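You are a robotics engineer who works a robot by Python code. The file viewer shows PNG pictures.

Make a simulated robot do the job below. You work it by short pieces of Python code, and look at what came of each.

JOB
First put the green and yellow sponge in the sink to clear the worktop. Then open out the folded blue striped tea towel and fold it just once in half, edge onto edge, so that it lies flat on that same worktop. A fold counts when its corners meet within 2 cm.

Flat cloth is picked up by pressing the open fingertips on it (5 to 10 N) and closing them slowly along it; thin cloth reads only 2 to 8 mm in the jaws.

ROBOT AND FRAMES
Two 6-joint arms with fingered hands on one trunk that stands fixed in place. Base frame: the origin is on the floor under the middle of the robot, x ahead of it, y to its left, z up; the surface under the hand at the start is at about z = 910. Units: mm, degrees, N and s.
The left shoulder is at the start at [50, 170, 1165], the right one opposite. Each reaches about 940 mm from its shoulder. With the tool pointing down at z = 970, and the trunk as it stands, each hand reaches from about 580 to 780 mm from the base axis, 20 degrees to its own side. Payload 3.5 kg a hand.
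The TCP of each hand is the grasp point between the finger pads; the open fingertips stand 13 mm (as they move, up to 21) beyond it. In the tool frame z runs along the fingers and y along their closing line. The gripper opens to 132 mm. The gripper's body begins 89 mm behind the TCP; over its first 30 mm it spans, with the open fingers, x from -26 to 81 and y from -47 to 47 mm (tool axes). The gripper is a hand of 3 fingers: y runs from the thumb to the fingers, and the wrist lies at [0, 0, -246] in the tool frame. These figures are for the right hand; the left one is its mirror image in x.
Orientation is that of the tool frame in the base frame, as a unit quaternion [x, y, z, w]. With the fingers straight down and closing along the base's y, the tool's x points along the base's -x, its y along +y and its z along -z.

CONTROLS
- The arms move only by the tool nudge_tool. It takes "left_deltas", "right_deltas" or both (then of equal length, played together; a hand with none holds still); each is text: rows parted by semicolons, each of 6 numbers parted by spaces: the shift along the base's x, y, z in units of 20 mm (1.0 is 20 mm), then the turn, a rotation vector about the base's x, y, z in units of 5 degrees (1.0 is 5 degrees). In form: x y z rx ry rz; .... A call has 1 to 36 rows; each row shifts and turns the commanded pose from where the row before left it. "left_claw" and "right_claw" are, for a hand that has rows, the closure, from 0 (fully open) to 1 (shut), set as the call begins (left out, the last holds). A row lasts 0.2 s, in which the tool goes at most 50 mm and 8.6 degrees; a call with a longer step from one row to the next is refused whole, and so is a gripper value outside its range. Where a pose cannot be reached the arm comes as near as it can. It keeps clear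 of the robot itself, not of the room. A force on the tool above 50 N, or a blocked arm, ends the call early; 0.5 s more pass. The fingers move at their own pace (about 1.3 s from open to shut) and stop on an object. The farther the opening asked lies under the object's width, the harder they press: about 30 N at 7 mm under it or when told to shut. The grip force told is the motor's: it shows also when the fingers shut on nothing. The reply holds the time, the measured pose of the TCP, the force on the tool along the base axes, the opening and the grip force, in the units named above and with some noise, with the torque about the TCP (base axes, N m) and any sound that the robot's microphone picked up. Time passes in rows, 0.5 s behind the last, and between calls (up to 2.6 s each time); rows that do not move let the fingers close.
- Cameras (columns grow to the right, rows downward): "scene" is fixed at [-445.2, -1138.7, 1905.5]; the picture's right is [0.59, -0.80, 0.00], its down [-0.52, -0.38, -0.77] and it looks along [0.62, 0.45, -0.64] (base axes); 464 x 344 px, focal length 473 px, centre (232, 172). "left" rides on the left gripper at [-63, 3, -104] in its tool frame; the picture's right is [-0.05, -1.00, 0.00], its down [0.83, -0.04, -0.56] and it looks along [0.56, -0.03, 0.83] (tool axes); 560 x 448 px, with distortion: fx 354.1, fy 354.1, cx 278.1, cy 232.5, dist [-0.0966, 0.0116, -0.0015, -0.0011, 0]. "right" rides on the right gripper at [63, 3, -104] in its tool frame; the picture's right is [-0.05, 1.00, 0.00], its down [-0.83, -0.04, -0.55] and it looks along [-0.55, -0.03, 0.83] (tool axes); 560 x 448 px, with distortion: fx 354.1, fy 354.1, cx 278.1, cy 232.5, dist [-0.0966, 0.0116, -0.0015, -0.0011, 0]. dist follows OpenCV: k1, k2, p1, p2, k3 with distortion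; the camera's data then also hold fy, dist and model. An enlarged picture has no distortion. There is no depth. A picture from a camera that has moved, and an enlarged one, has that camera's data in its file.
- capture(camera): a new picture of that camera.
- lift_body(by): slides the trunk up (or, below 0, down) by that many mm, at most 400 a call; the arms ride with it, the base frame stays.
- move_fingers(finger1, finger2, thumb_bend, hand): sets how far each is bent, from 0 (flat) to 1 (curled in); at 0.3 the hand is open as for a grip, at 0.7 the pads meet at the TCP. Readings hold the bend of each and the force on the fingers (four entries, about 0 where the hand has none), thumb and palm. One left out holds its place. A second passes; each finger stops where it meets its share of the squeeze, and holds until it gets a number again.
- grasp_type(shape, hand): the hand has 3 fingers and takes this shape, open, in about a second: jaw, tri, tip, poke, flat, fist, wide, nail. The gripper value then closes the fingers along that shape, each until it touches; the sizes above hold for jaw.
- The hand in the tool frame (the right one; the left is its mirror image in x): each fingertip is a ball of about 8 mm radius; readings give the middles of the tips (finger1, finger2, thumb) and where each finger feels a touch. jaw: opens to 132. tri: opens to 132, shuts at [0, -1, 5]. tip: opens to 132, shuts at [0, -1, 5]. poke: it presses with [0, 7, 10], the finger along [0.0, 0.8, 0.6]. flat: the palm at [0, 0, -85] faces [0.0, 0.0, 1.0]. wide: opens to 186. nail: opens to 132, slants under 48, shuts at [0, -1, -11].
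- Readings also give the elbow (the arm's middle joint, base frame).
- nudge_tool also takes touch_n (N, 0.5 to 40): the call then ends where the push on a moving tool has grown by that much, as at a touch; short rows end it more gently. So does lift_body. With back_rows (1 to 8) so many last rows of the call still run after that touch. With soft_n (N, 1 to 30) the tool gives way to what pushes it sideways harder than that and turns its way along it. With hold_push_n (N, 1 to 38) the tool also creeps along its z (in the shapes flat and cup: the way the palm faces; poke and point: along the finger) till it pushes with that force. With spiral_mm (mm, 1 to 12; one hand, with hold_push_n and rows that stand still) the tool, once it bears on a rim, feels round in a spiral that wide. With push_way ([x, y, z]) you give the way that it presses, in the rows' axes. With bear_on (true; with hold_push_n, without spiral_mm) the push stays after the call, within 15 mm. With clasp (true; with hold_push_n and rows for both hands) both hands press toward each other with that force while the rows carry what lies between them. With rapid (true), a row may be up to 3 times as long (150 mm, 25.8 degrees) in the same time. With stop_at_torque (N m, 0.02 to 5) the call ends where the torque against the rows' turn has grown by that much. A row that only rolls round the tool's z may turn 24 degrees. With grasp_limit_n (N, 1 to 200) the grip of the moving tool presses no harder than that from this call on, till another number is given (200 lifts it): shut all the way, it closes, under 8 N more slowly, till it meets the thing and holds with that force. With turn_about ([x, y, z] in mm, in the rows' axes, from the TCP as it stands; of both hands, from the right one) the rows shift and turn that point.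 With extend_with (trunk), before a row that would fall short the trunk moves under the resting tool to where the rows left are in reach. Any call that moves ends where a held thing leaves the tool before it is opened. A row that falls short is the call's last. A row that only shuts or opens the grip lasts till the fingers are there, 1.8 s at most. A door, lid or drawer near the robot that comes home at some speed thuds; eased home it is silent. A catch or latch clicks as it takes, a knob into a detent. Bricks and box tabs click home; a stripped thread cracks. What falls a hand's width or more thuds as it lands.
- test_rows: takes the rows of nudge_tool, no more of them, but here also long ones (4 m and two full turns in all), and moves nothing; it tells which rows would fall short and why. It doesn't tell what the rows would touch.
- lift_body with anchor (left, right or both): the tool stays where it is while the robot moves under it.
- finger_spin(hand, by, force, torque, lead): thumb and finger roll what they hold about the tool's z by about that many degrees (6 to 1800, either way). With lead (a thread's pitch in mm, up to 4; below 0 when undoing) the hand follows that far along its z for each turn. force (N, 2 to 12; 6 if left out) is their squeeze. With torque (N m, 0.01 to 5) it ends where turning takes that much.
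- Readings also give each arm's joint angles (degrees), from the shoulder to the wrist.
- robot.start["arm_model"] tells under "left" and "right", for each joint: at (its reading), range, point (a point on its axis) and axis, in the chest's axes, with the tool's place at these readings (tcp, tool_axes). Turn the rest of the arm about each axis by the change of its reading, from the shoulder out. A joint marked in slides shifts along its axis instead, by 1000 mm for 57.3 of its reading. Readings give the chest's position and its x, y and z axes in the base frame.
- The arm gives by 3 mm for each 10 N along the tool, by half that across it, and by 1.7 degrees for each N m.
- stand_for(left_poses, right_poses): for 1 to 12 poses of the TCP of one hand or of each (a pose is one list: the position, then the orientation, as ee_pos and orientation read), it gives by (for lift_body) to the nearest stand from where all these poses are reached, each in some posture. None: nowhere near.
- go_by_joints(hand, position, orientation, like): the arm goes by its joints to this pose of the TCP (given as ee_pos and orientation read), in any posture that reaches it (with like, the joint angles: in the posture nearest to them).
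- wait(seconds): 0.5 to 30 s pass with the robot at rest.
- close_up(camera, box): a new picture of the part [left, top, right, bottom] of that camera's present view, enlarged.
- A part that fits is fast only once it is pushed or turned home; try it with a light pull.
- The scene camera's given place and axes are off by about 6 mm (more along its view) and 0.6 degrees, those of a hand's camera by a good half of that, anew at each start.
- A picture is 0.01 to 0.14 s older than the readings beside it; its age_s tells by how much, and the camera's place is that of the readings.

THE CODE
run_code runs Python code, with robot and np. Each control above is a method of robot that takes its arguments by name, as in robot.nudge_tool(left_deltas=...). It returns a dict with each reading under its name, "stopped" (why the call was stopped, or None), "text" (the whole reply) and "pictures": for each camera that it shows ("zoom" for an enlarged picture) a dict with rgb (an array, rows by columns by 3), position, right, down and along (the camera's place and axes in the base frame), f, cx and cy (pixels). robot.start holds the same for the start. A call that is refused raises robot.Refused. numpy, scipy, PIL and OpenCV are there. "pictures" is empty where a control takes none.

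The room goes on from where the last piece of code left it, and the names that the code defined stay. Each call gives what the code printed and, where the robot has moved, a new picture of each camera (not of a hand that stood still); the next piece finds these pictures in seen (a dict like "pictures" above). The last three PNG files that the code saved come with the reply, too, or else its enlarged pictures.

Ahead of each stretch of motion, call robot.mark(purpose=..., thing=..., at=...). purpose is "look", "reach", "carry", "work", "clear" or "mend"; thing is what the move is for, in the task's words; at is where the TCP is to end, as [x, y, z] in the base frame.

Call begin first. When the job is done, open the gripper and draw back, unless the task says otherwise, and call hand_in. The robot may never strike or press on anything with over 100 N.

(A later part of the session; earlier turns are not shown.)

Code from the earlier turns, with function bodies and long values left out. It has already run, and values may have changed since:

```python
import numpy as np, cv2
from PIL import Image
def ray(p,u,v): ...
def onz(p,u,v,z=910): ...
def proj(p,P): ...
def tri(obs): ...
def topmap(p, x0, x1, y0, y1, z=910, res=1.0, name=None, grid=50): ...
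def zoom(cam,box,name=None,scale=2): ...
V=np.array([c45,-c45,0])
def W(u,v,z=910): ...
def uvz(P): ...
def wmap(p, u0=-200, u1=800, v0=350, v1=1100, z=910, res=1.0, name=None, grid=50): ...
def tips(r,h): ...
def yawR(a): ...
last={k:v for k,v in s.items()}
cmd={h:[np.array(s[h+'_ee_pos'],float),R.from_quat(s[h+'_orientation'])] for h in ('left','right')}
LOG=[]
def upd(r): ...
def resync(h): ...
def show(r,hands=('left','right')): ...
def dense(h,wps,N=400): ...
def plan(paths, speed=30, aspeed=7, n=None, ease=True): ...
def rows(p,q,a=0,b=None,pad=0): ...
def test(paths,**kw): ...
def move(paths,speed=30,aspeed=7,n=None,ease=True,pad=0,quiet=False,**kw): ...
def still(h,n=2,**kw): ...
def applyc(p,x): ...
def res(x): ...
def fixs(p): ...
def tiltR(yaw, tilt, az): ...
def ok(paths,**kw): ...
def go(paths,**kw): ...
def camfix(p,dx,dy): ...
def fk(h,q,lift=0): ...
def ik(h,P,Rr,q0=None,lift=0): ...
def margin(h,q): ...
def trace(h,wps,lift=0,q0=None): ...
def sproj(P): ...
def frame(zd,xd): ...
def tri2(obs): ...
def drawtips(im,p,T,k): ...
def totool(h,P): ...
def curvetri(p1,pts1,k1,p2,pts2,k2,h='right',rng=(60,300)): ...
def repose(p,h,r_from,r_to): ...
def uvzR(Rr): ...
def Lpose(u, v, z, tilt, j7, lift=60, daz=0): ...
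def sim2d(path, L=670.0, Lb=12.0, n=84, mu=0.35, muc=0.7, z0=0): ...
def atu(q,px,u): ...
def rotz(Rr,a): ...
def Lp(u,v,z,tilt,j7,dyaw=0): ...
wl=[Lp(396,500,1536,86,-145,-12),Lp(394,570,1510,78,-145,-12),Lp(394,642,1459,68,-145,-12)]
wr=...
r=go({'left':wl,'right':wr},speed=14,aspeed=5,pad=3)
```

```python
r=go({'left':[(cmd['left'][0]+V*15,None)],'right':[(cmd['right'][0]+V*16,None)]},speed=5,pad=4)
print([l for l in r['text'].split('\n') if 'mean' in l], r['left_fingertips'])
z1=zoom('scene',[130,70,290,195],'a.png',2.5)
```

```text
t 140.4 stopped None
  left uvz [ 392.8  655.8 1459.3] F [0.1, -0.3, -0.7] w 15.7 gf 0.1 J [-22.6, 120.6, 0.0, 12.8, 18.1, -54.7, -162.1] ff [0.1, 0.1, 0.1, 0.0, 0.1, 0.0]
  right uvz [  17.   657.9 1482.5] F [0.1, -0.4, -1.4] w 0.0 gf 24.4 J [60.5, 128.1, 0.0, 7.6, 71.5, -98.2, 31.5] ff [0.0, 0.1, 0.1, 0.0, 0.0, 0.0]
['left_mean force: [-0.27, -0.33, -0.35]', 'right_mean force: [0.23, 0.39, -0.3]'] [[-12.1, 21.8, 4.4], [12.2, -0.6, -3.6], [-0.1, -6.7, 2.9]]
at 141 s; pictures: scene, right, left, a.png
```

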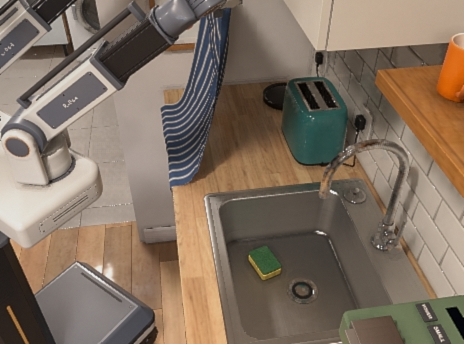

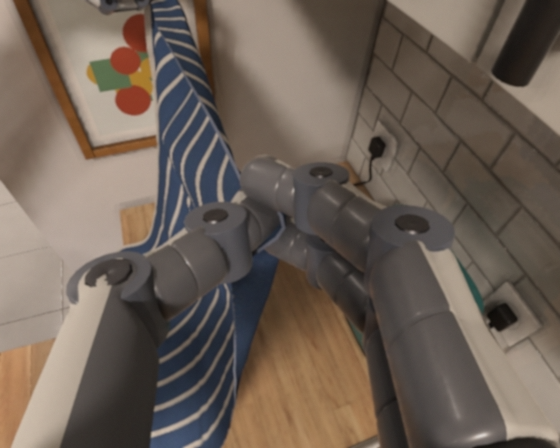

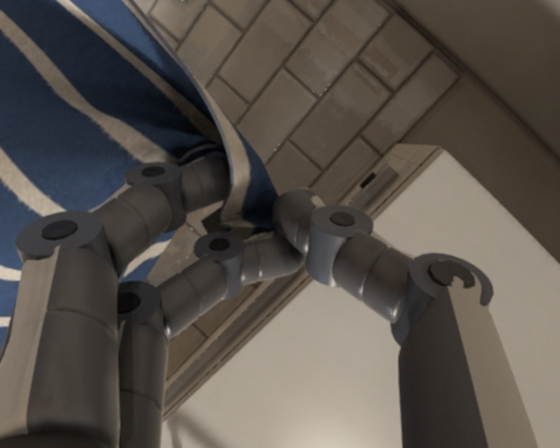

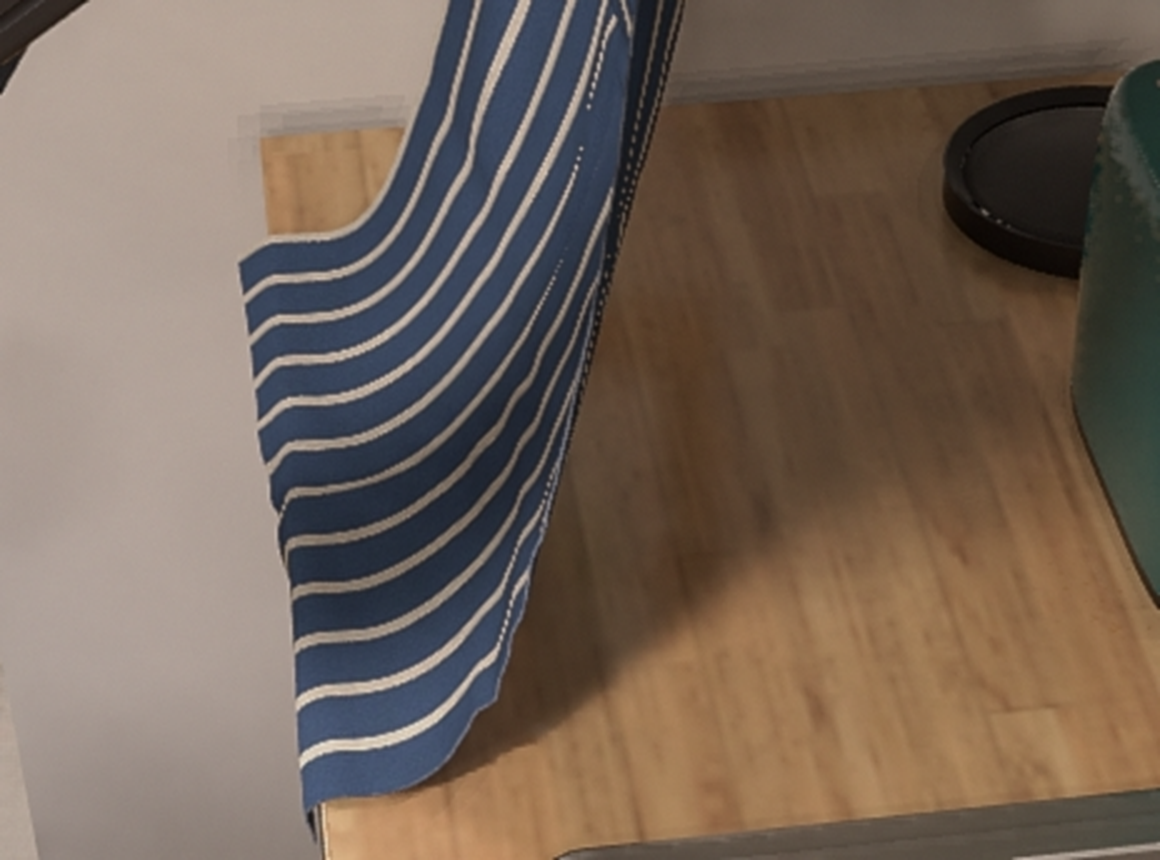

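```python
pl_now=seen['left']
rA=[l for l in LOG if abs(l['t']-74.5)<0.06][0]
pA=repose(pl_now,'left',last,rA)
print('cupboard corner',tri2([(pA,522,197),(pl_now,441,148)]))
rB=[l for l in LOG if abs(l['t']-124.2)<0.06][0]
pB=repose(seen['right'],'right',last,rB)
rC=[l for l in LOG if abs(l['t']-136.7)<0.06][0]
pC=repose(seen['right'],'right',last,rC)
print('handle end',tri2([(pB,449,68),(seen['right'],512,68),(pC,549,64)]))
def hull(h,P,Rr):
    sx=1 if h=='right' else -1
    pts=[(sx*x,y,z) for x in(-28,28) for y in(-48,48) for z in(-140,-45)]+[(sx*x,y,z) for x in(50,85) for y in(-15,15) for z in(-130,-90)]+[(x,y,z) for x in(-50,50) for y in(-50,50) for z in(-290,-200)]+[(0,0,13)]
    return np.array([uvz(p) for p in P+Rr.apply(pts)])
def cupclear(h,pl,v0=765,z0=1490):
    out=[]
    for P,Rr in zip(*pl[h]):
        H=hull(h,P,Rr); out.append(np.max([v0-H[:,1],z0-H[:,2]],axis=0).min())
    return np.round(out)
wl=[Lp(394,720,1410,70,-150,-7),Lp(394,780,1362,74,-155,-3)]
wr=[(W(14,722,1433),frame((0.76,0.56,-0.32),(0.3,0,1))),(W(14,782,1385),frame((0.62,0.7,-0.35),(0.5,0,1)))]
trace('left',wl,60);trace('right',wr,60)
pl=plan({'left':wl,'right':wr},speed=14,aspeed=5)
print(cupclear('left',pl),cupclear('right',pl))
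```

```text
cupboard corner (array([ 456.7,  766.9, 1502.7]), [array([ 0.8, -2.8]), array([2.5, 3.5])])
handle end (array([  10.2,  724.1, 1532.5]), [array([-1.9, -5.5]), array([3.9, 1.2]), array([-2.5,  3.6])])
left [ 394.  720. 1410.] tz [ 0.15  0.93 -0.34] q [ -26.  114.   14.   13.  -45. -163.] margin 9.2
left [ 394.  780. 1362.] tz [ 0.21  0.94 -0.28] q [ -29.  107.   16.    7.  -33. -162.] margin 2.1
right [  14.  722. 1433.] tz [ 0.76  0.56 -0.32] q [ 57. 123.   6.  61. -81.  30.] margin 14.8
right [  14.  782. 1385.] tz [ 0.62  0.7  -0.35] q [ 52. 118.   6.  49. -68.  25.] margin 19.7
[96. 91. 81. 70. 63. 71. 74. 64. 55. 45. 41. 49. 58. 62.] [76. 72. 64. 56. 48. 40. 32. 24. 18. 25. 32. 39. 37. 33.]
at 141 s; pictures: none, as the robot has not moved
```

```python
wl=[Lp(394,703,1428,69,-148,-9)]
wr=[(W(14,705,1450),frame((0.84,0.44,-0.3),(0.3,0,1)))]
HANDLE=[np.array([10,724,1532.]),np.array([100,724,1532.])]
def handclear(h,pl):
    out=[]
    for P,Rr in zip(*pl[h]):
        H=hull(h,P,Rr); out.append(min(np.linalg.norm(np.c_[H[:,0]-c[0],H[:,1]-c[1],np.maximum(0,c[2]-H[:,2])],axis=1).min() for c in HANDLE))
    return np.round(out)
pl=plan({'left':wl,'right':wr},speed=10,aspeed=5);print(handclear('right',pl),cupclear('right',pl))
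assert handclear('right',pl).min()>30
r=go({'left':wl,'right':wr},speed=10,aspeed=5,pad=4)
print([l for l in r['text'].split('\n') if 'mean' in l], r['left_fingertips'])
z1=zoom('scene',[130,70,290,195],'a.png',2.5)
```

```text
[54. 53. 51. 50. 51. 53. 56. 58.] [76. 73. 66. 60. 53. 46. 40. 36.]
t 143.0 stopped None
  left uvz [ 393.1  701.8 1429.1] F [-0.3, -0.6, -0.5] w 15.7 gf 0.0 J [-24.8, 116.3, 0.0, 13.9, 15.2, -48.6, -162.8] ff [0.0, 0.0, 0.1, 0.0, 0.0, 0.1]
  right uvz [  16.   703.9 1450.7] F [0.5, 0.4, -0.5] w 0.0 gf 24.9 J [58.8, 123.7, 0.0, 7.0, 68.0, -88.7, 28.4] ff [0.0, 0.0, 0.0, 0.0, 0.0, 0.0]
['left_mean force: [-0.48, -0.31, -0.18]', 'right_mean force: [0.21, 0.24, 0.05]'] [[-12.1, 21.8, 4.4], [12.2, -0.6, -3.6], [-0.1, -6.7, 2.9]]
at 144 s; pictures: scene, right, left, a.png
```

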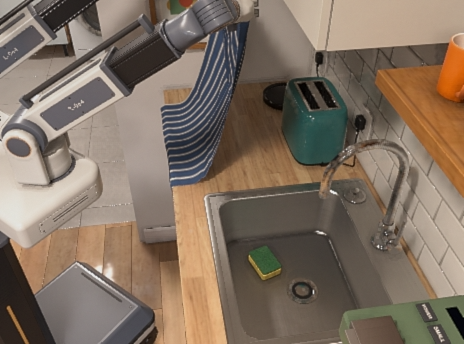

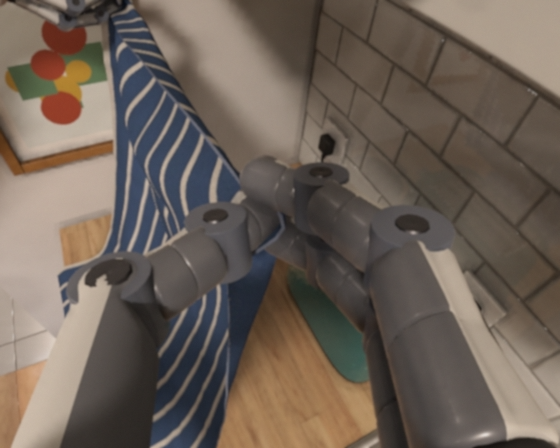

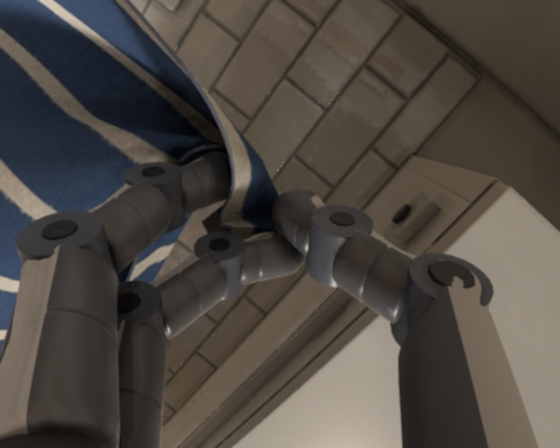

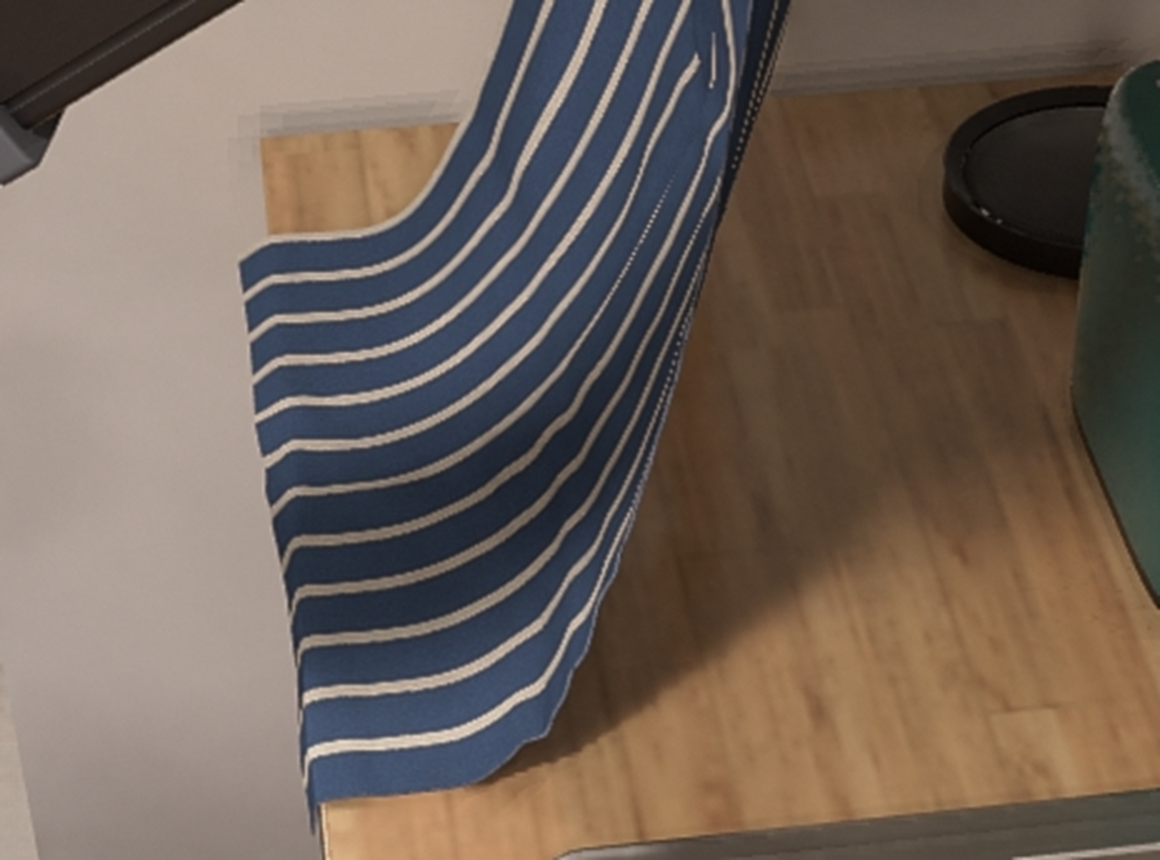

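```python
wl=[Lp(393,738,1366,72,-152,-6),Lp(392,806,1340,78,-157,-1)]
wr=[(W(14,738,1388),frame((0.84,0.48,-0.18),(0.15,0,1))),(W(14,808,1362),frame((0.82,0.52,-0.15),(0.15,0,1)))]
trace('left',wl,60);trace('right',wr,60)
pl=plan({'left':wl,'right':wr},speed=12,aspeed=5);print(handclear('right',pl),cupclear('right',pl),cupclear('left',pl))
assert handclear('right',pl).min()>30 and cupclear('right',pl).min()>20
r=go({'left':wl,'right':wr},speed=12,aspeed=5,pad=4)
print([l for l in r['text'].split('\n') if 'mean' in l], r['left_fingertips'])
z1=zoom('scene',[130,70,290,195],'a.png',2.5)
```

```text
left [ 393.  738. 1366.] tz [ 0.17  0.94 -0.31] q [ -27.  109.   14.   13.  -38. -165.] margin 7.3
left [ 392.  806. 1340.] tz [ 0.23  0.95 -0.21] q [ -30.  104.   16.    3.  -26. -160.] margin -0.5
right [  14.  738. 1388.] tz [ 0.85  0.49 -0.18] q [ 59. 114.   6.  74. -80.  22.] margin 24.4
right [  14.  808. 1362.] tz [ 0.83  0.53 -0.15] q [ 57. 108.   8.  75. -73.  17.] margin 29.9
[58. 63. 67. 66. 68. 71. 75. 78. 79. 79. 81. 83. 86. 90. 92.] [36. 35. 32. 28. 37. 48. 57. 52. 48. 39. 30. 23. 26. 22. 23.] [67. 73. 79. 75. 69. 64. 57. 58. 64. 70. 75. 79. 83. 85. 79.]
t 148.3 stopped None
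  left uvz [ 391.   803.  1339.8] F [-1.2, -1.4, 0.6] w 15.7 gf 0.1 J [-29.8, 103.9, 0.0, 15.8, 3.0, -25.6, -160.4] ff [0.0, 0.0, 0.0, 0.0, 0.0, 0.0]
  right uvz [  16.2  807.7 1362.1] F [1.2, 1.0, -0.9] w 0.0 gf 25.0 J [56.4, 108.5, 0.0, 8.0, 74.3, -73.6, 17.6] ff [0.0, 0.1, 0.0, 0.1, 0.1, 0.0]
['left_mean force: [-0.89, -1.22, 0.27]', 'right_mean force: [1.38, 0.86, -0.49]'] [[-12.1, 21.8, 4.4], [11.7, -2.2, -4.1], [-0.1, -6.7, 2.9]]
at 149 s; pictures: scene, right, left, a.png
```

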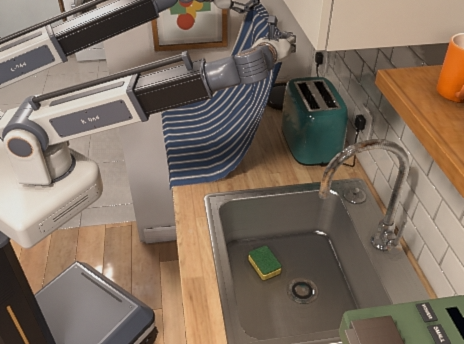

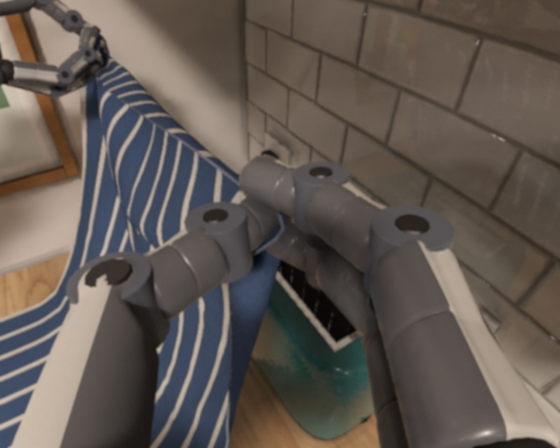

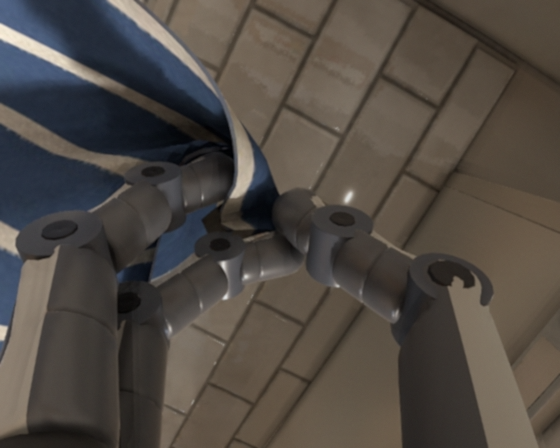

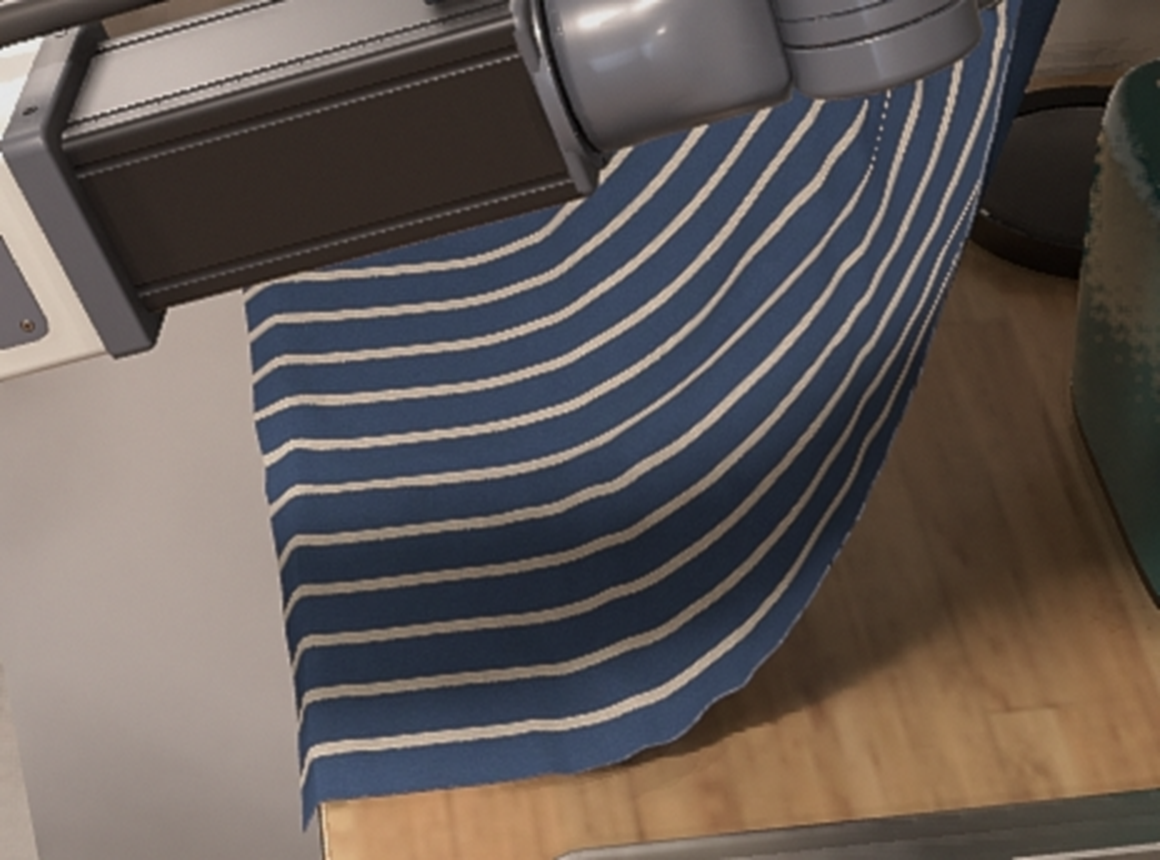

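```python
for Lb in (8,11):
  for vt,ht in ((780,368),(790,358),(790,340)):
    ve=456; L=678
    path=[(0,ve,L-1),(0.5,ve+55,L-42),(2.6,vt,ht),(3.2,vt-70,ht-55),(4.0,600,165),(4.8,520,75),(5.3,485,30),(5.6,470,10)]
    sn=sim2d(path,L=L,Lb=Lb,n=96,mu=0.7,muc=0.7)
    print(Lb,vt,ht,'edge',sn[-1][-1,0].round(0),'fold',[int(X[:,0].max()) for X in sn[1:]],'touch',[int(X[(X[:,1]<1)&(np.arange(97)<48),0].min()) if ((X[:,1]<1)&(np.arange(97)<48)).any() else None for X in sn[2:]])
```

```text
8 780 368 edge 456.0 fold [779, 760, 764, 764, 764, 764] touch [750, 617, 525, 482, 461]
8 790 358 edge 456.0 fold [789, 770, 770, 770, 770, 770] touch [749, 639, 547, 498, 476]
8 790 340 edge 456.0 fold [789, 775, 775, 775, 775, 771] touch [747, 649, 564, 522, 504]
11 780 368 edge 481.0 fold [779, 761, 764, 764, 764, 764] touch [745, 634, 542, 492, 471]
11 790 358 edge 465.0 fold [789, 770, 769, 769, 769, 769] touch [744, 645, 560, 511, 504]
11 790 340 edge 465.0 fold [789, 779, 771, 771, 771, 769] touch [742, 660, 575, 539, 518]
at 149 s; pictures: none, as the robot has not moved
```

```python
for Lb in (9,):
  for vt in (780,792,804):
   for c in (0,12,24):
    ve=456; L=678; ht=ve+L+10-vt
    path=[(0,ve,L-1),(0.8,ve+90,L-80),(2.6,vt,ht),(3.3,vt-70,vt-70-450+c),(4.2,600,150+c),(5.0,520,70+c*0.7),(5.5,485,35),(5.8,470,12)]
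    sn=sim2d(path,L=L,Lb=Lb,n=96,mu=0.7,muc=0.7)
    print(Lb,vt,c,'edge',sn[-1][-1,0].round(0),'fold',[int(X[:,0].max()) for X in sn[1:]],'touch',[int(X[(X[:,1]<1)&(np.arange(97)<48),0].min()) if ((X[:,1]<1)&(np.arange(97)<48)).any() else None for X in sn[2:]])
```

```text
9 780 0 edge 475.0 fold [779, 781, 781, 781, 780, 774] touch [749, 643, 573, 576, 525]
9 780 12 edge 475.0 fold [779, 779, 776, 776, 776, 774] touch [752, 651, 573, 545, 525]
9 780 24 edge 475.0 fold [779, 775, 773, 773, 773, 773] touch [752, 655, 570, 507, 486]
9 792 0 edge 475.0 fold [791, 787, 786, 786, 779, 773] touch [752, 660, 604, 569, 518]
9 792 12 edge 475.0 fold [791, 785, 780, 779, 779, 773] touch [752, 655, 584, 569, 510]
9 792 24 edge 475.0 fold [791, 779, 773, 773, 773, 773] touch [752, 657, 572, 516, 495]
9 804 0 edge 475.0 fold [803, 792, 786, 786, 779, 773] touch [752, 660, 604, 569, 518]
9 804 12 edge 475.0 fold [803, 785, 780, 780, 779, 773] touch [752, 655, 585, 577, 518]
9 804 24 edge 475.0 fold [803, 776, 773, 773, 773, 773] touch [752, 658, 573, 516, 495]
at 149 s; pictures: none, as the robot has not moved
```

```python
def sim2(path,L=678.,Lb=9.,n=113,ve=456.,mu=0.7):
    ds=L/n; g=9810.; B=g*Lb**3; dt=2.0e-4; m=ds; ks=m/dt**2*0.3
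    T=np.array(path,float); sarc=ds*np.arange(n+1)
    h0=L-(T[0,1]-ve); X=np.where((sarc<h0)[:,None],np.c_[np.full(n+1,T[0,1]),h0-sarc],np.c_[T[0,1]-(sarc-h0),np.zeros(n+1)])
    T=np.vstack([[-1,T[0,1],h0],T]); Vv=np.zeros_like(X); snaps=[]; t=-1; nxt=1
    while t<T[-1,0]:
        e=np.diff(X,axis=0); l=np.linalg.norm(e,axis=1); tt=e/l[:,None]
        f=(ks*(l-ds)+0.1*m/dt*np.sum(np.diff(Vv,axis=0)*tt,1))[:,None]*tt
        F=np.zeros_like(X); F[:-1]+=f; F[1:]-=f
        th=np.arctan2(tt[:-1,0]*tt[1:,1]-tt[:-1,1]*tt[1:,0],np.sum(tt[:-1]*tt[1:],1)); M=B*th/ds
        nn=np.stack([-tt[:,1],tt[:,0]],1)/l[:,None]
        a=M[:,None]*nn[:-1]; b=M[:,None]*nn[1:]
        F[:-2]-=a; F[2:]-=b; F[1:-1]+=a+b
        F[:,1]-=m*g; Vv+=dt*(F/m-6*Vv)
        pen=(X[:,1]+Vv[:,1]*dt<0); dv=np.where(pen,-X[:,1]/dt-Vv[:,1],0); Vv[:,1]+=dv
        Vv[:,0]-=np.sign(Vv[:,0])*np.minimum(np.abs(Vv[:,0]),mu*dv)
        t+=dt; X+=dt*Vv; X[0]=[np.interp(t,T[:,0],T[:,1]),np.interp(t,T[:,0],T[:,2])]; Vv[0]=0; X[-1]=[ve,0]; Vv[-1]=0
        if nxt<len(T) and t>=T[nxt,0]: snaps.append(X.copy()); nxt+=1
    return snaps
import matplotlib; matplotlib.use('Agg'); import matplotlib.pyplot as plt
fig,ax=plt.subplots(2,3,figsize=(15,9))
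for i,vt in enumerate((780,795)):
   for j,c in enumerate((0,12,24)):
    ht=456+678+10-vt
    path=[(0,vt,ht),(0.7,vt-70,vt-70-450+c),(1.6,600,150+c),(2.4,520,70+c*0.7),(2.9,485,35),(3.2,470,12)]
    sn=sim2(path)
    for X in sn: ax[i,j].plot(*X.T)
    ax[i,j].set_aspect('equal'); ax[i,j].set_title(f'{vt} {c} '+str([int(X[:,0].max()) for X in sn]))
plt.tight_layout(); plt.savefig('a.png',dpi=80)
```

```text
Traceback (most recent call last):
  File "code83", line 21, in <module>
    import matplotlib; matplotlib.use('Agg'); import matplotlib.pyplot as plt
    ^^^^^^^^^^^^^^^^^
ModuleNotFoundError: No module named 'matplotlib'
at 149 s; pictures: none, as the robot has not moved
```

```python
tiles=[]
for vt in (780,795):
   row=[]
   for c in (0,12,24):
    ht=456+678+10-vt
    path=[(0,vt,ht),(0.7,vt-70,vt-70-450+c),(1.6,600,150+c),(2.4,520,70+c*0.7),(2.9,485,35),(3.2,470,12)]
    sn=sim2(path); im=np.full((400,400,3),255,np.uint8)
    for k,X in enumerate(sn): cv2.polylines(im,[np.c_[X[:,0]-440,390-X[:,1]].astype(np.int32)],False,(40*k,0,200-35*k),1)
    print(vt,c,[int(X[:,0].max()) for X in sn]); row.append(im)
   tiles.append(np.hstack(row))
Image.fromarray(np.vstack(tiles)).save('a.png')
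```

```text
780 0 [780, 807, 807, 807, 803, 798]
780 12 [780, 803, 803, 803, 803, 798]
780 24 [780, 797, 797, 797, 797, 797]
795 0 [795, 810, 809, 809, 803, 798]
795 12 [795, 805, 804, 804, 803, 798]
795 24 [795, 803, 798, 798, 798, 798]
at 149 s; pictures: a.png
```

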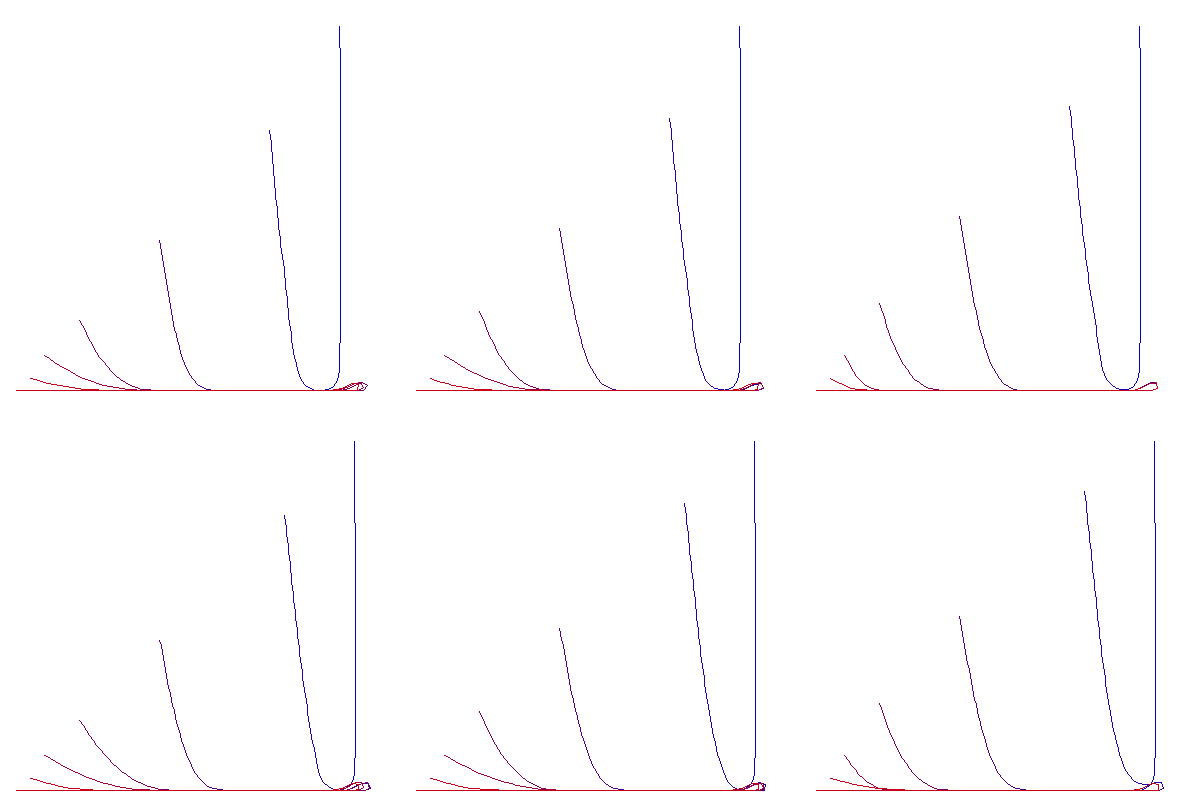

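```python
zs=zoom('scene',[130,70,290,195],'a.png',2.5)
print({h:(uvz(cmd[h][0]).round(1)) for h in cmd})
```

```text
{'left': array([ 392.,  806., 1340.]), 'right': array([  14.,  808., 1362.])}
at 150 s; pictures: a.png
```

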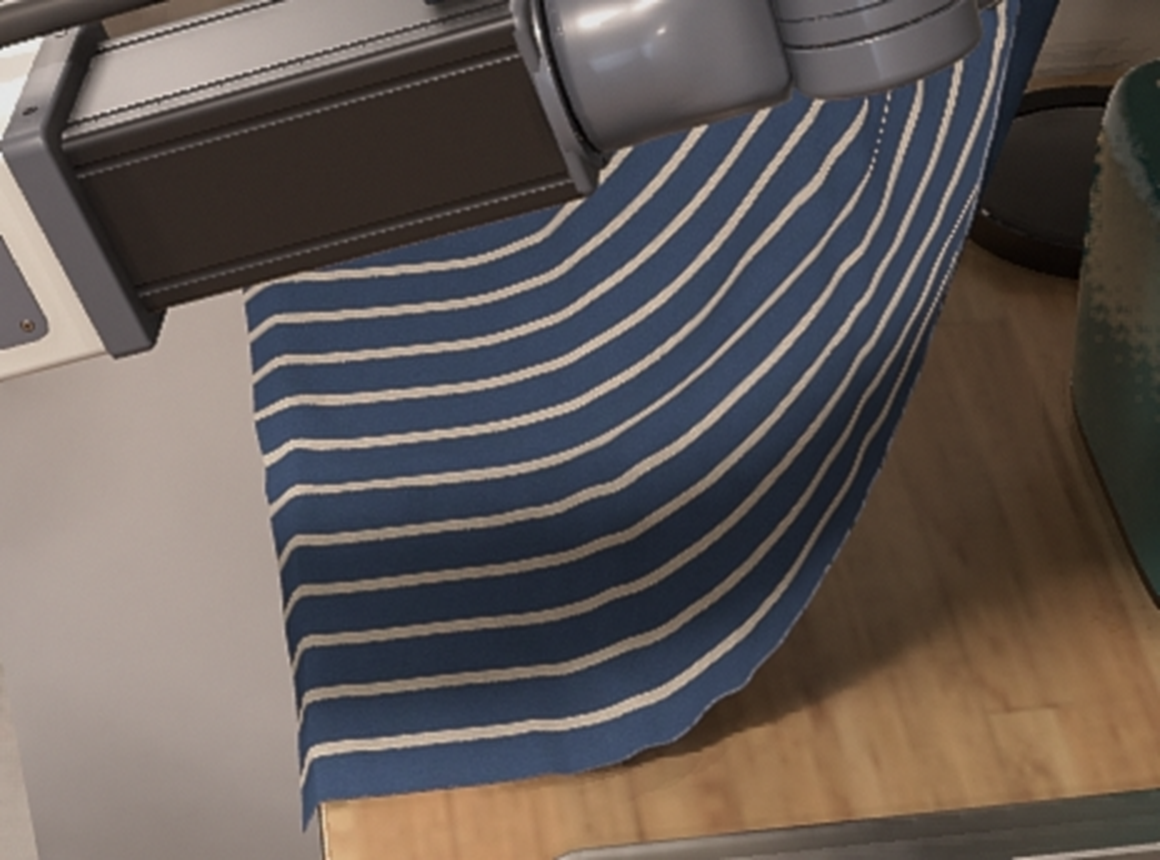

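```python
s=robot.capture(camera='scene')['pictures']['scene']
Image.fromarray(s['rgb']).resize((1160,860),Image.LANCZOS).save('s.png')
l=robot.capture(camera='left')['pictures']['left']; r_=robot.capture(camera='right')['pictures']['right']
Image.fromarray(l['rgb']).resize((1120,896),Image.LANCZOS).save('l.png')
Image.fromarray(r_['rgb']).resize((1120,896),Image.LANCZOS).save('r.png')
print(last['left_joint angles'],last['right_joint angles'])
for h in cmd: print(h,[uvz(cmd[h][1].apply(e)).round(2) for e in np.eye(3)])
```

```text
[-29.8, 103.9, 0.0, 15.8, 3.0, -25.6, -160.4] [56.4, 108.5, 0.0, 8.0, 74.3, -73.6, 17.6]
left [array([-0.87,  0.3 ,  0.38]), array([-0.43, -0.09, -0.9 ]), array([ 0.23,  0.95, -0.21])]
right [array([0.17, 0.01, 0.99]), array([-0.52,  0.85,  0.08]), array([ 0.83,  0.53, -0.15])]
at 150 s; pictures: s.png, l.png, r.png
```

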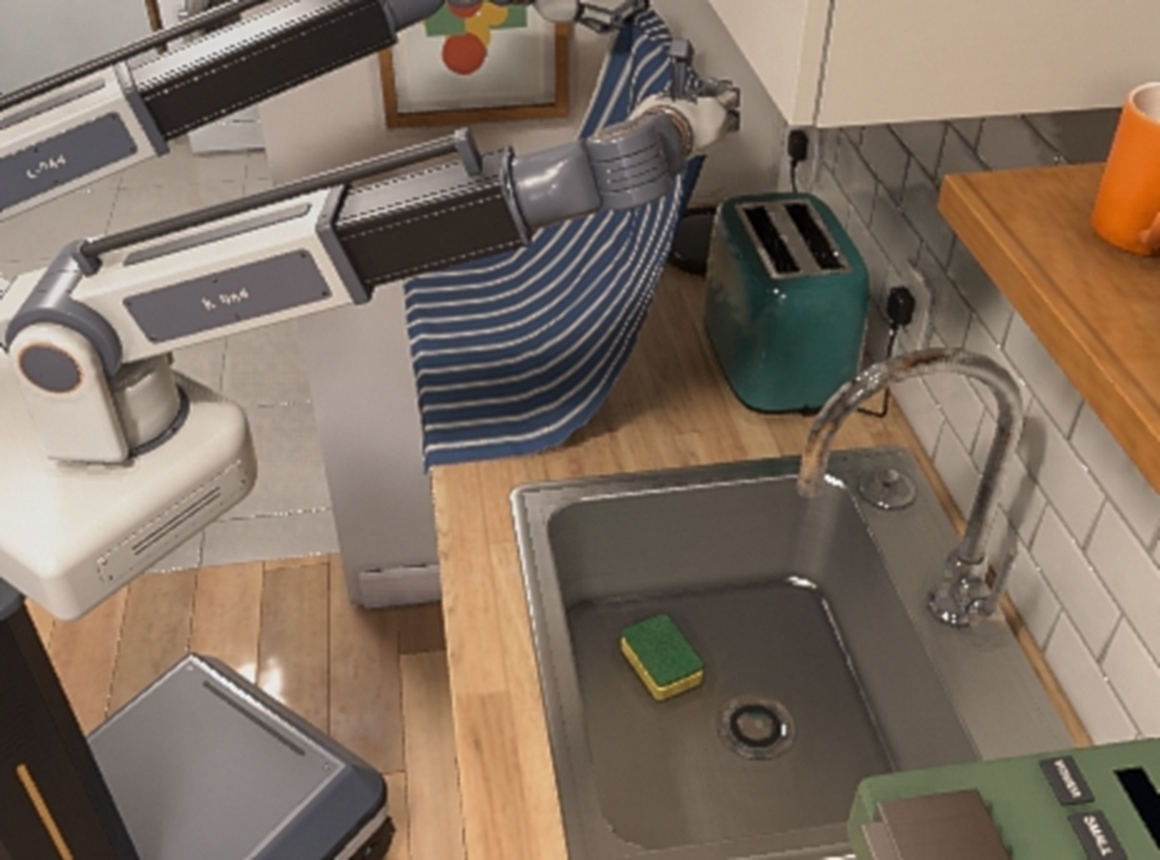

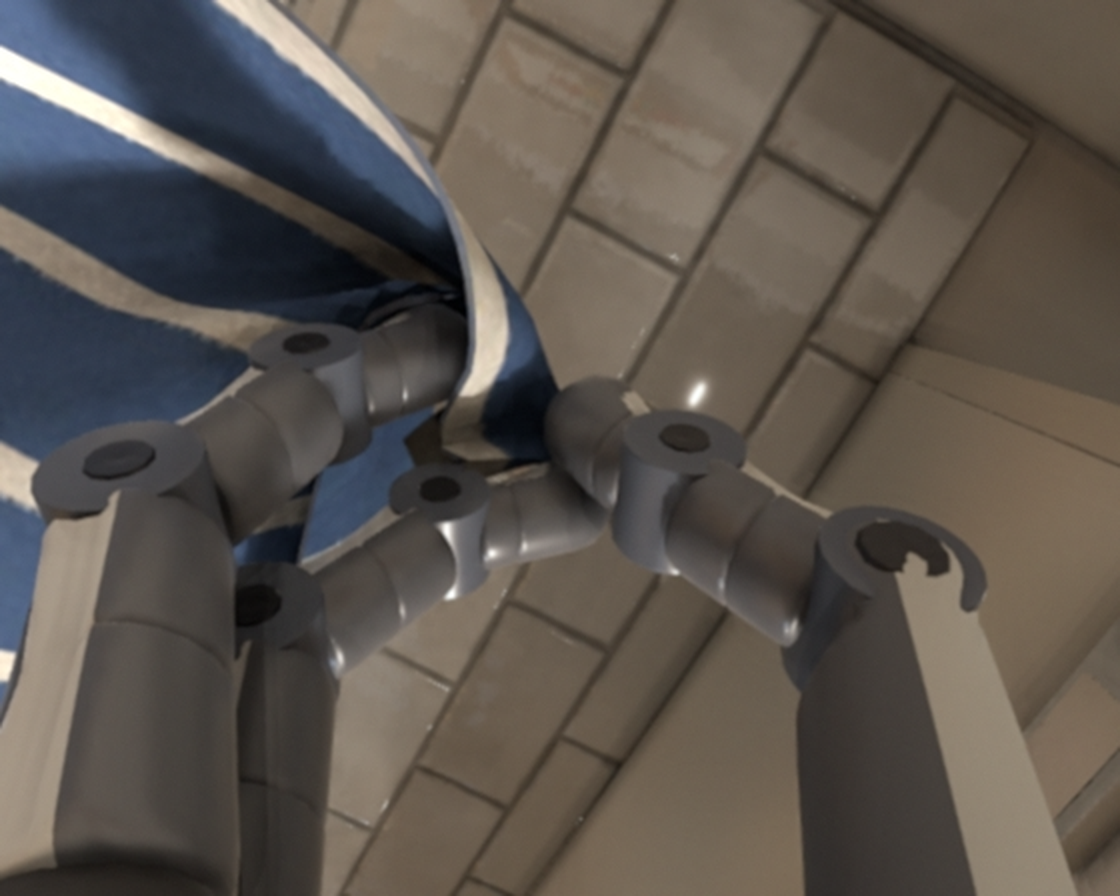

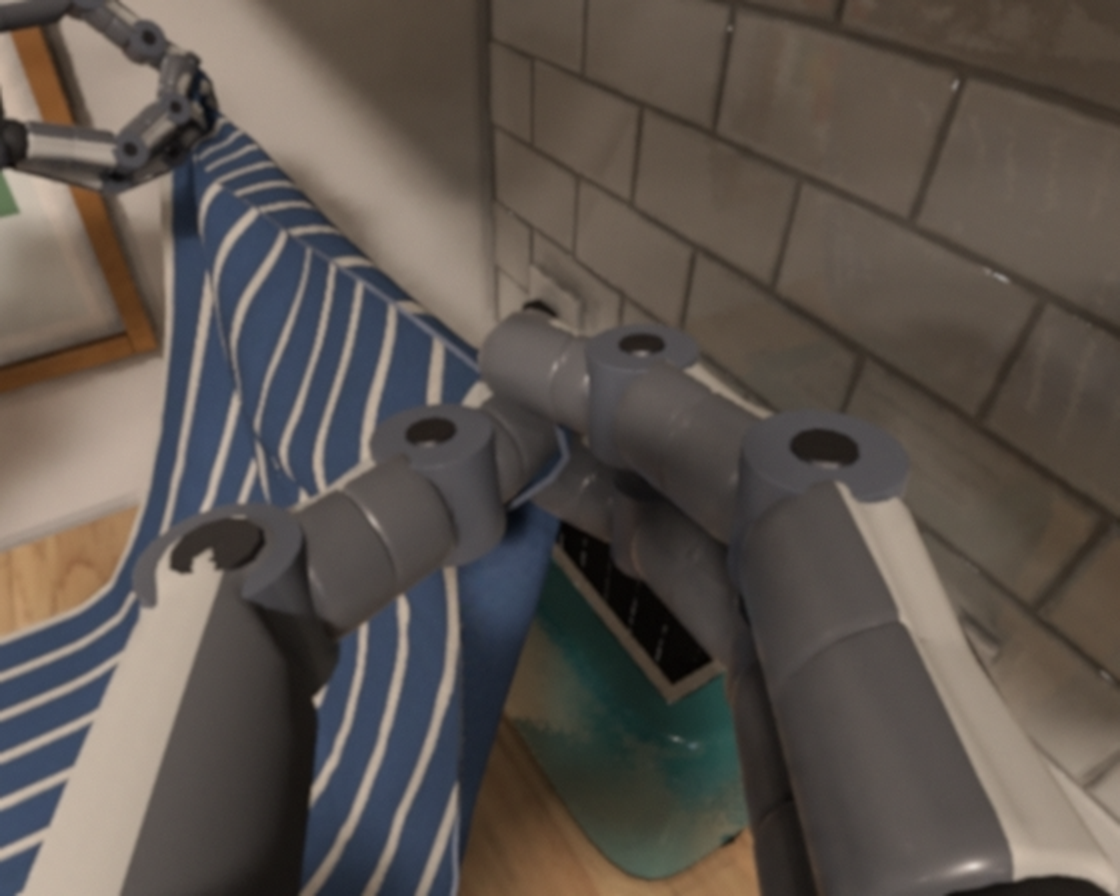

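```python
RW=[(W(14,800,1315),frame((0.78,0.54,-0.28),(0.3,0,1))),
    (W(14,786,1272),frame((0.66,0.53,-0.47),(0.6,0,1))),
    (W(14,730,1216),frame((0.45,0.42,-0.78),(1,0,0.6))),
    (W(14,660,1147),frame((0.15,0.18,-1),(1,0,0.15)))]
LW=[Lpose(392,798,1293,72,-156),Lpose(392,786,1250,62,-155),Lpose(393,732,1194,48,-156),Lpose(395,664,1126,32,-158)]
trace('left',LW,60); trace('right',RW,60)
P1={'left':LW,'right':RW}
pl=plan(P1,speed=14,aspeed=4.5)
print(len(pl['left'][0]))
for h in pl: print(h,cupclear(h,pl),handclear(h,pl))
print(np.linalg.norm(pl['left'][0]-pl['right'][0],axis=1).round())
print(ok(P1,speed=14,aspeed=4.5))
for h,w in P1.items():
    for P,Rr in w: print(h,[uvz(Rr.apply(e)).round(2) for e in np.eye(3)])
r=robot.stand_for(right_poses=[list(W(15,468,930))+list(frame((0,0.1,-1),(1,0,0)).as_quat())],left_poses=[list(Lpose(425,484,930,15,-166)[0])+list(Lpose(425,484,930,15,-166)[1].as_quat())]); print(r['text'])
```

```text
left [ 392.  798. 1293.] tz [ 0.25  0.92 -0.31] q [ -30.  102.   16.   -0.  -30. -156.] margin 1.2
left [ 392.  786. 1250.] tz [ 0.23  0.85 -0.47] q [ -30.  102.   16.   -0.  -40. -155.] margin -0.0
left [ 393.  732. 1194.] tz [ 0.21  0.71 -0.67] q [ -29.  101.   15.   -0.  -53. -156.] margin 5.2
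left [ 395.  664. 1126.] tz [ 0.16  0.5  -0.85] q [ -27.   99.   14.   -0.  -68. -158.] margin 9.9
right [  14.  800. 1315.] tz [ 0.79  0.55 -0.28] q [ 56. 107.   7.  66. -73.  15.] margin 30.9
right [  14.  786. 1272.] tz [ 0.68  0.55 -0.49] q [ 53. 108.   6.  51. -74.  13.] margin 29.6
right [  14.  730. 1216.] tz [ 0.45  0.42 -0.79] q [ 47. 111.   5.  28. -85.  10.] margin 24.5
right [  14.  660. 1147.] tz [ 0.15  0.18 -0.97] q [ 37. 109.   4.   7. -98.  10.] margin 17.1
23
left [ 79.  79.  82.  91. 100. 107. 114. 115. 113. 113. 115. 118. 121. 124.
 126. 128. 130. 132. 136. 142. 149. 156. 160.] [255. 256. 258. 261. 264. 267. 269. 272. 272. 272. 274. 276. 278. 281.
 283. 286. 288. 291. 294. 297. 301. 305. 306.]
right [ 23.  28.  37.  46.  54.  61.  64.  65.  65.  66.  66.  66.  68.  70.
  74.  79.  85.  91.  99. 107. 107. 107. 107.] [ 92.  95. 102. 110. 118. 122. 126. 129. 131. 134. 138. 143. 138. 134.
 127. 118. 110. 103.  99.  97.  99. 105. 109.]
[379. 379. 379. 379. 379. 379. 379. 379. 379. 379. 379. 379. 379. 379.
 380. 380. 380. 380. 381. 381. 381. 381. 382.]
True
left [array([-0.85,  0.36,  0.39]), array([-0.47, -0.17, -0.87]), array([ 0.25,  0.92, -0.31])]
left [array([-0.82,  0.43,  0.37]), array([-0.52, -0.3 , -0.8 ]), array([ 0.23,  0.85, -0.47])]
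left [array([-0.8 ,  0.52,  0.3 ]), array([-0.56, -0.47, -0.68]), array([ 0.21,  0.71, -0.67])]
left [array([-0.79,  0.58,  0.2 ]), array([-0.6 , -0.64, -0.49]), array([ 0.16,  0.5 , -0.85])]
right [array([0.32, 0.02, 0.95]), array([-0.52,  0.84,  0.16]), array([ 0.79,  0.55, -0.28])]
right [array([0.56, 0.04, 0.83]), array([-0.47,  0.84,  0.28]), array([ 0.68,  0.55, -0.49])]
right [array([0.86, 0.01, 0.5 ]), array([-0.22,  0.91,  0.36]), array([ 0.45,  0.42, -0.79])]
right [array([0.99, 0.  , 0.15]), array([-0.03,  0.98,  0.17]), array([ 0.15,  0.18, -0.97])]
by: None
at 150 s; pictures: scene
```

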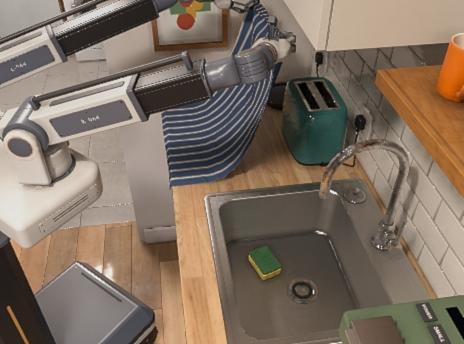

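```python
LW=[Lpose(392,798,1293,73,-156),Lpose(392,786,1250,65,-155),Lpose(393,732,1194,49,-156),Lpose(395,664,1126,32,-158)]
P1={'left':LW,'right':RW}
robot.mark(purpose='work',thing='blue striped tea towel',at=W(14,660,1147).round().tolist())
r=go(P1,speed=14,aspeed=4.5,pad=3)
print([l for l in r['text'].split('\n') if 'mean' in l])
zs=zoom('scene',[130,50,300,195],'a.png',2.5)
```

```text
t 155.2 stopped None
  left uvz [ 393.8  662.1 1126.1] F [0.3, -0.6, -1.0] w 15.6 gf 0.1 J [-27.4, 99.6, 0.0, 13.8, -0.5, -67.3, -158.0] ff [0.1, 0.0, 0.0, 0.1, 0.1, 0.1]
  right uvz [  15.3  658.7 1147.1] F [0.9, 0.5, -0.5] w 0.0 gf 25.0 J [37.2, 109.5, 0.0, 4.1, 7.3, -98.1, 10.4] ff [0.0, 0.0, 0.0, 0.0, 0.1, 0.1]
['left_mean force: [-0.9, -0.59, -0.36]', 'right_mean force: [0.89, 0.34, -0.05]']
at 155 s; pictures: scene, right, left, a.png
```

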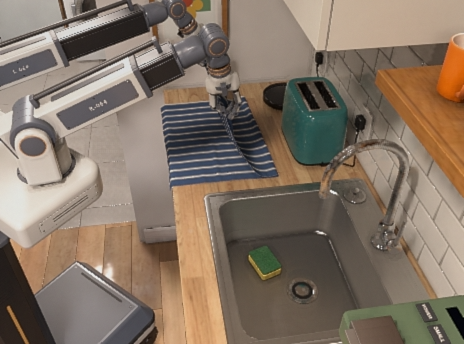

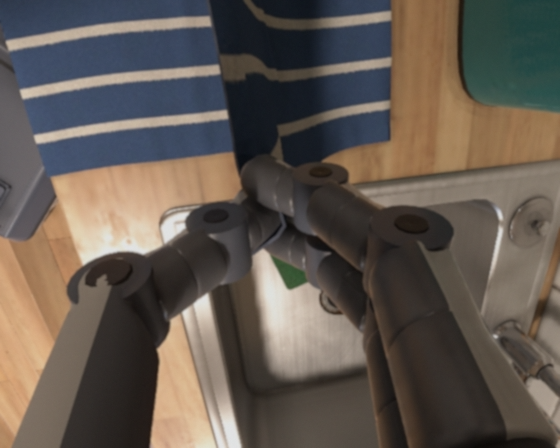

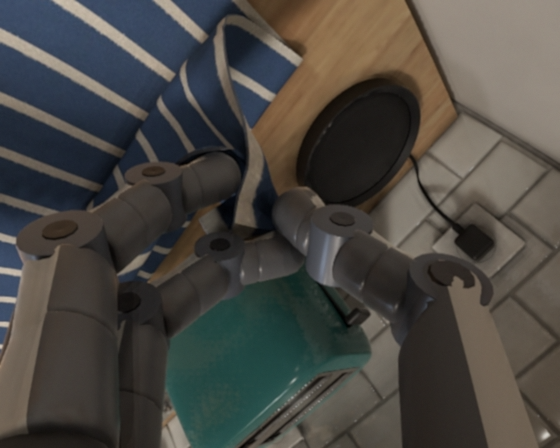

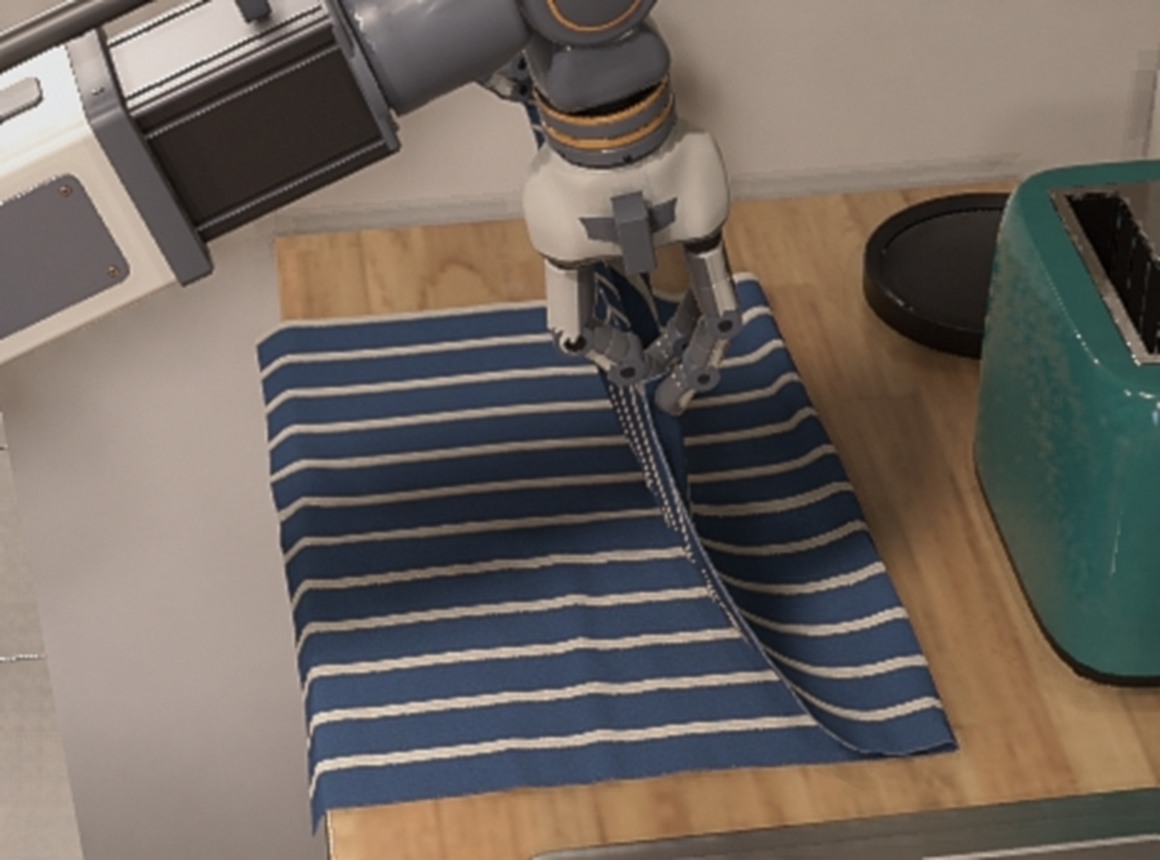

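```python
zf=fixs(zs)
print(zs['rgb'].shape)
def pix(p,x,y,z=915,sc=2.5): return uvz(onz(p,(x/sc,y/sc),z)).round(1)
im=wmap(zf,-80,560,420,900,z=915,res=0.6,name='m.png')
Image.fromarray(seen['left']['rgb']).resize((1120,896),Image.LANCZOS).save('l.png')
im=wmap(camfix(seen['right'],0,-4.5),-80,260,420,900,z=915,res=0.6,name='mr.png')
```

```text
(344, 464, 3)
at 155 s; pictures: m.png, l.png, mr.png
```

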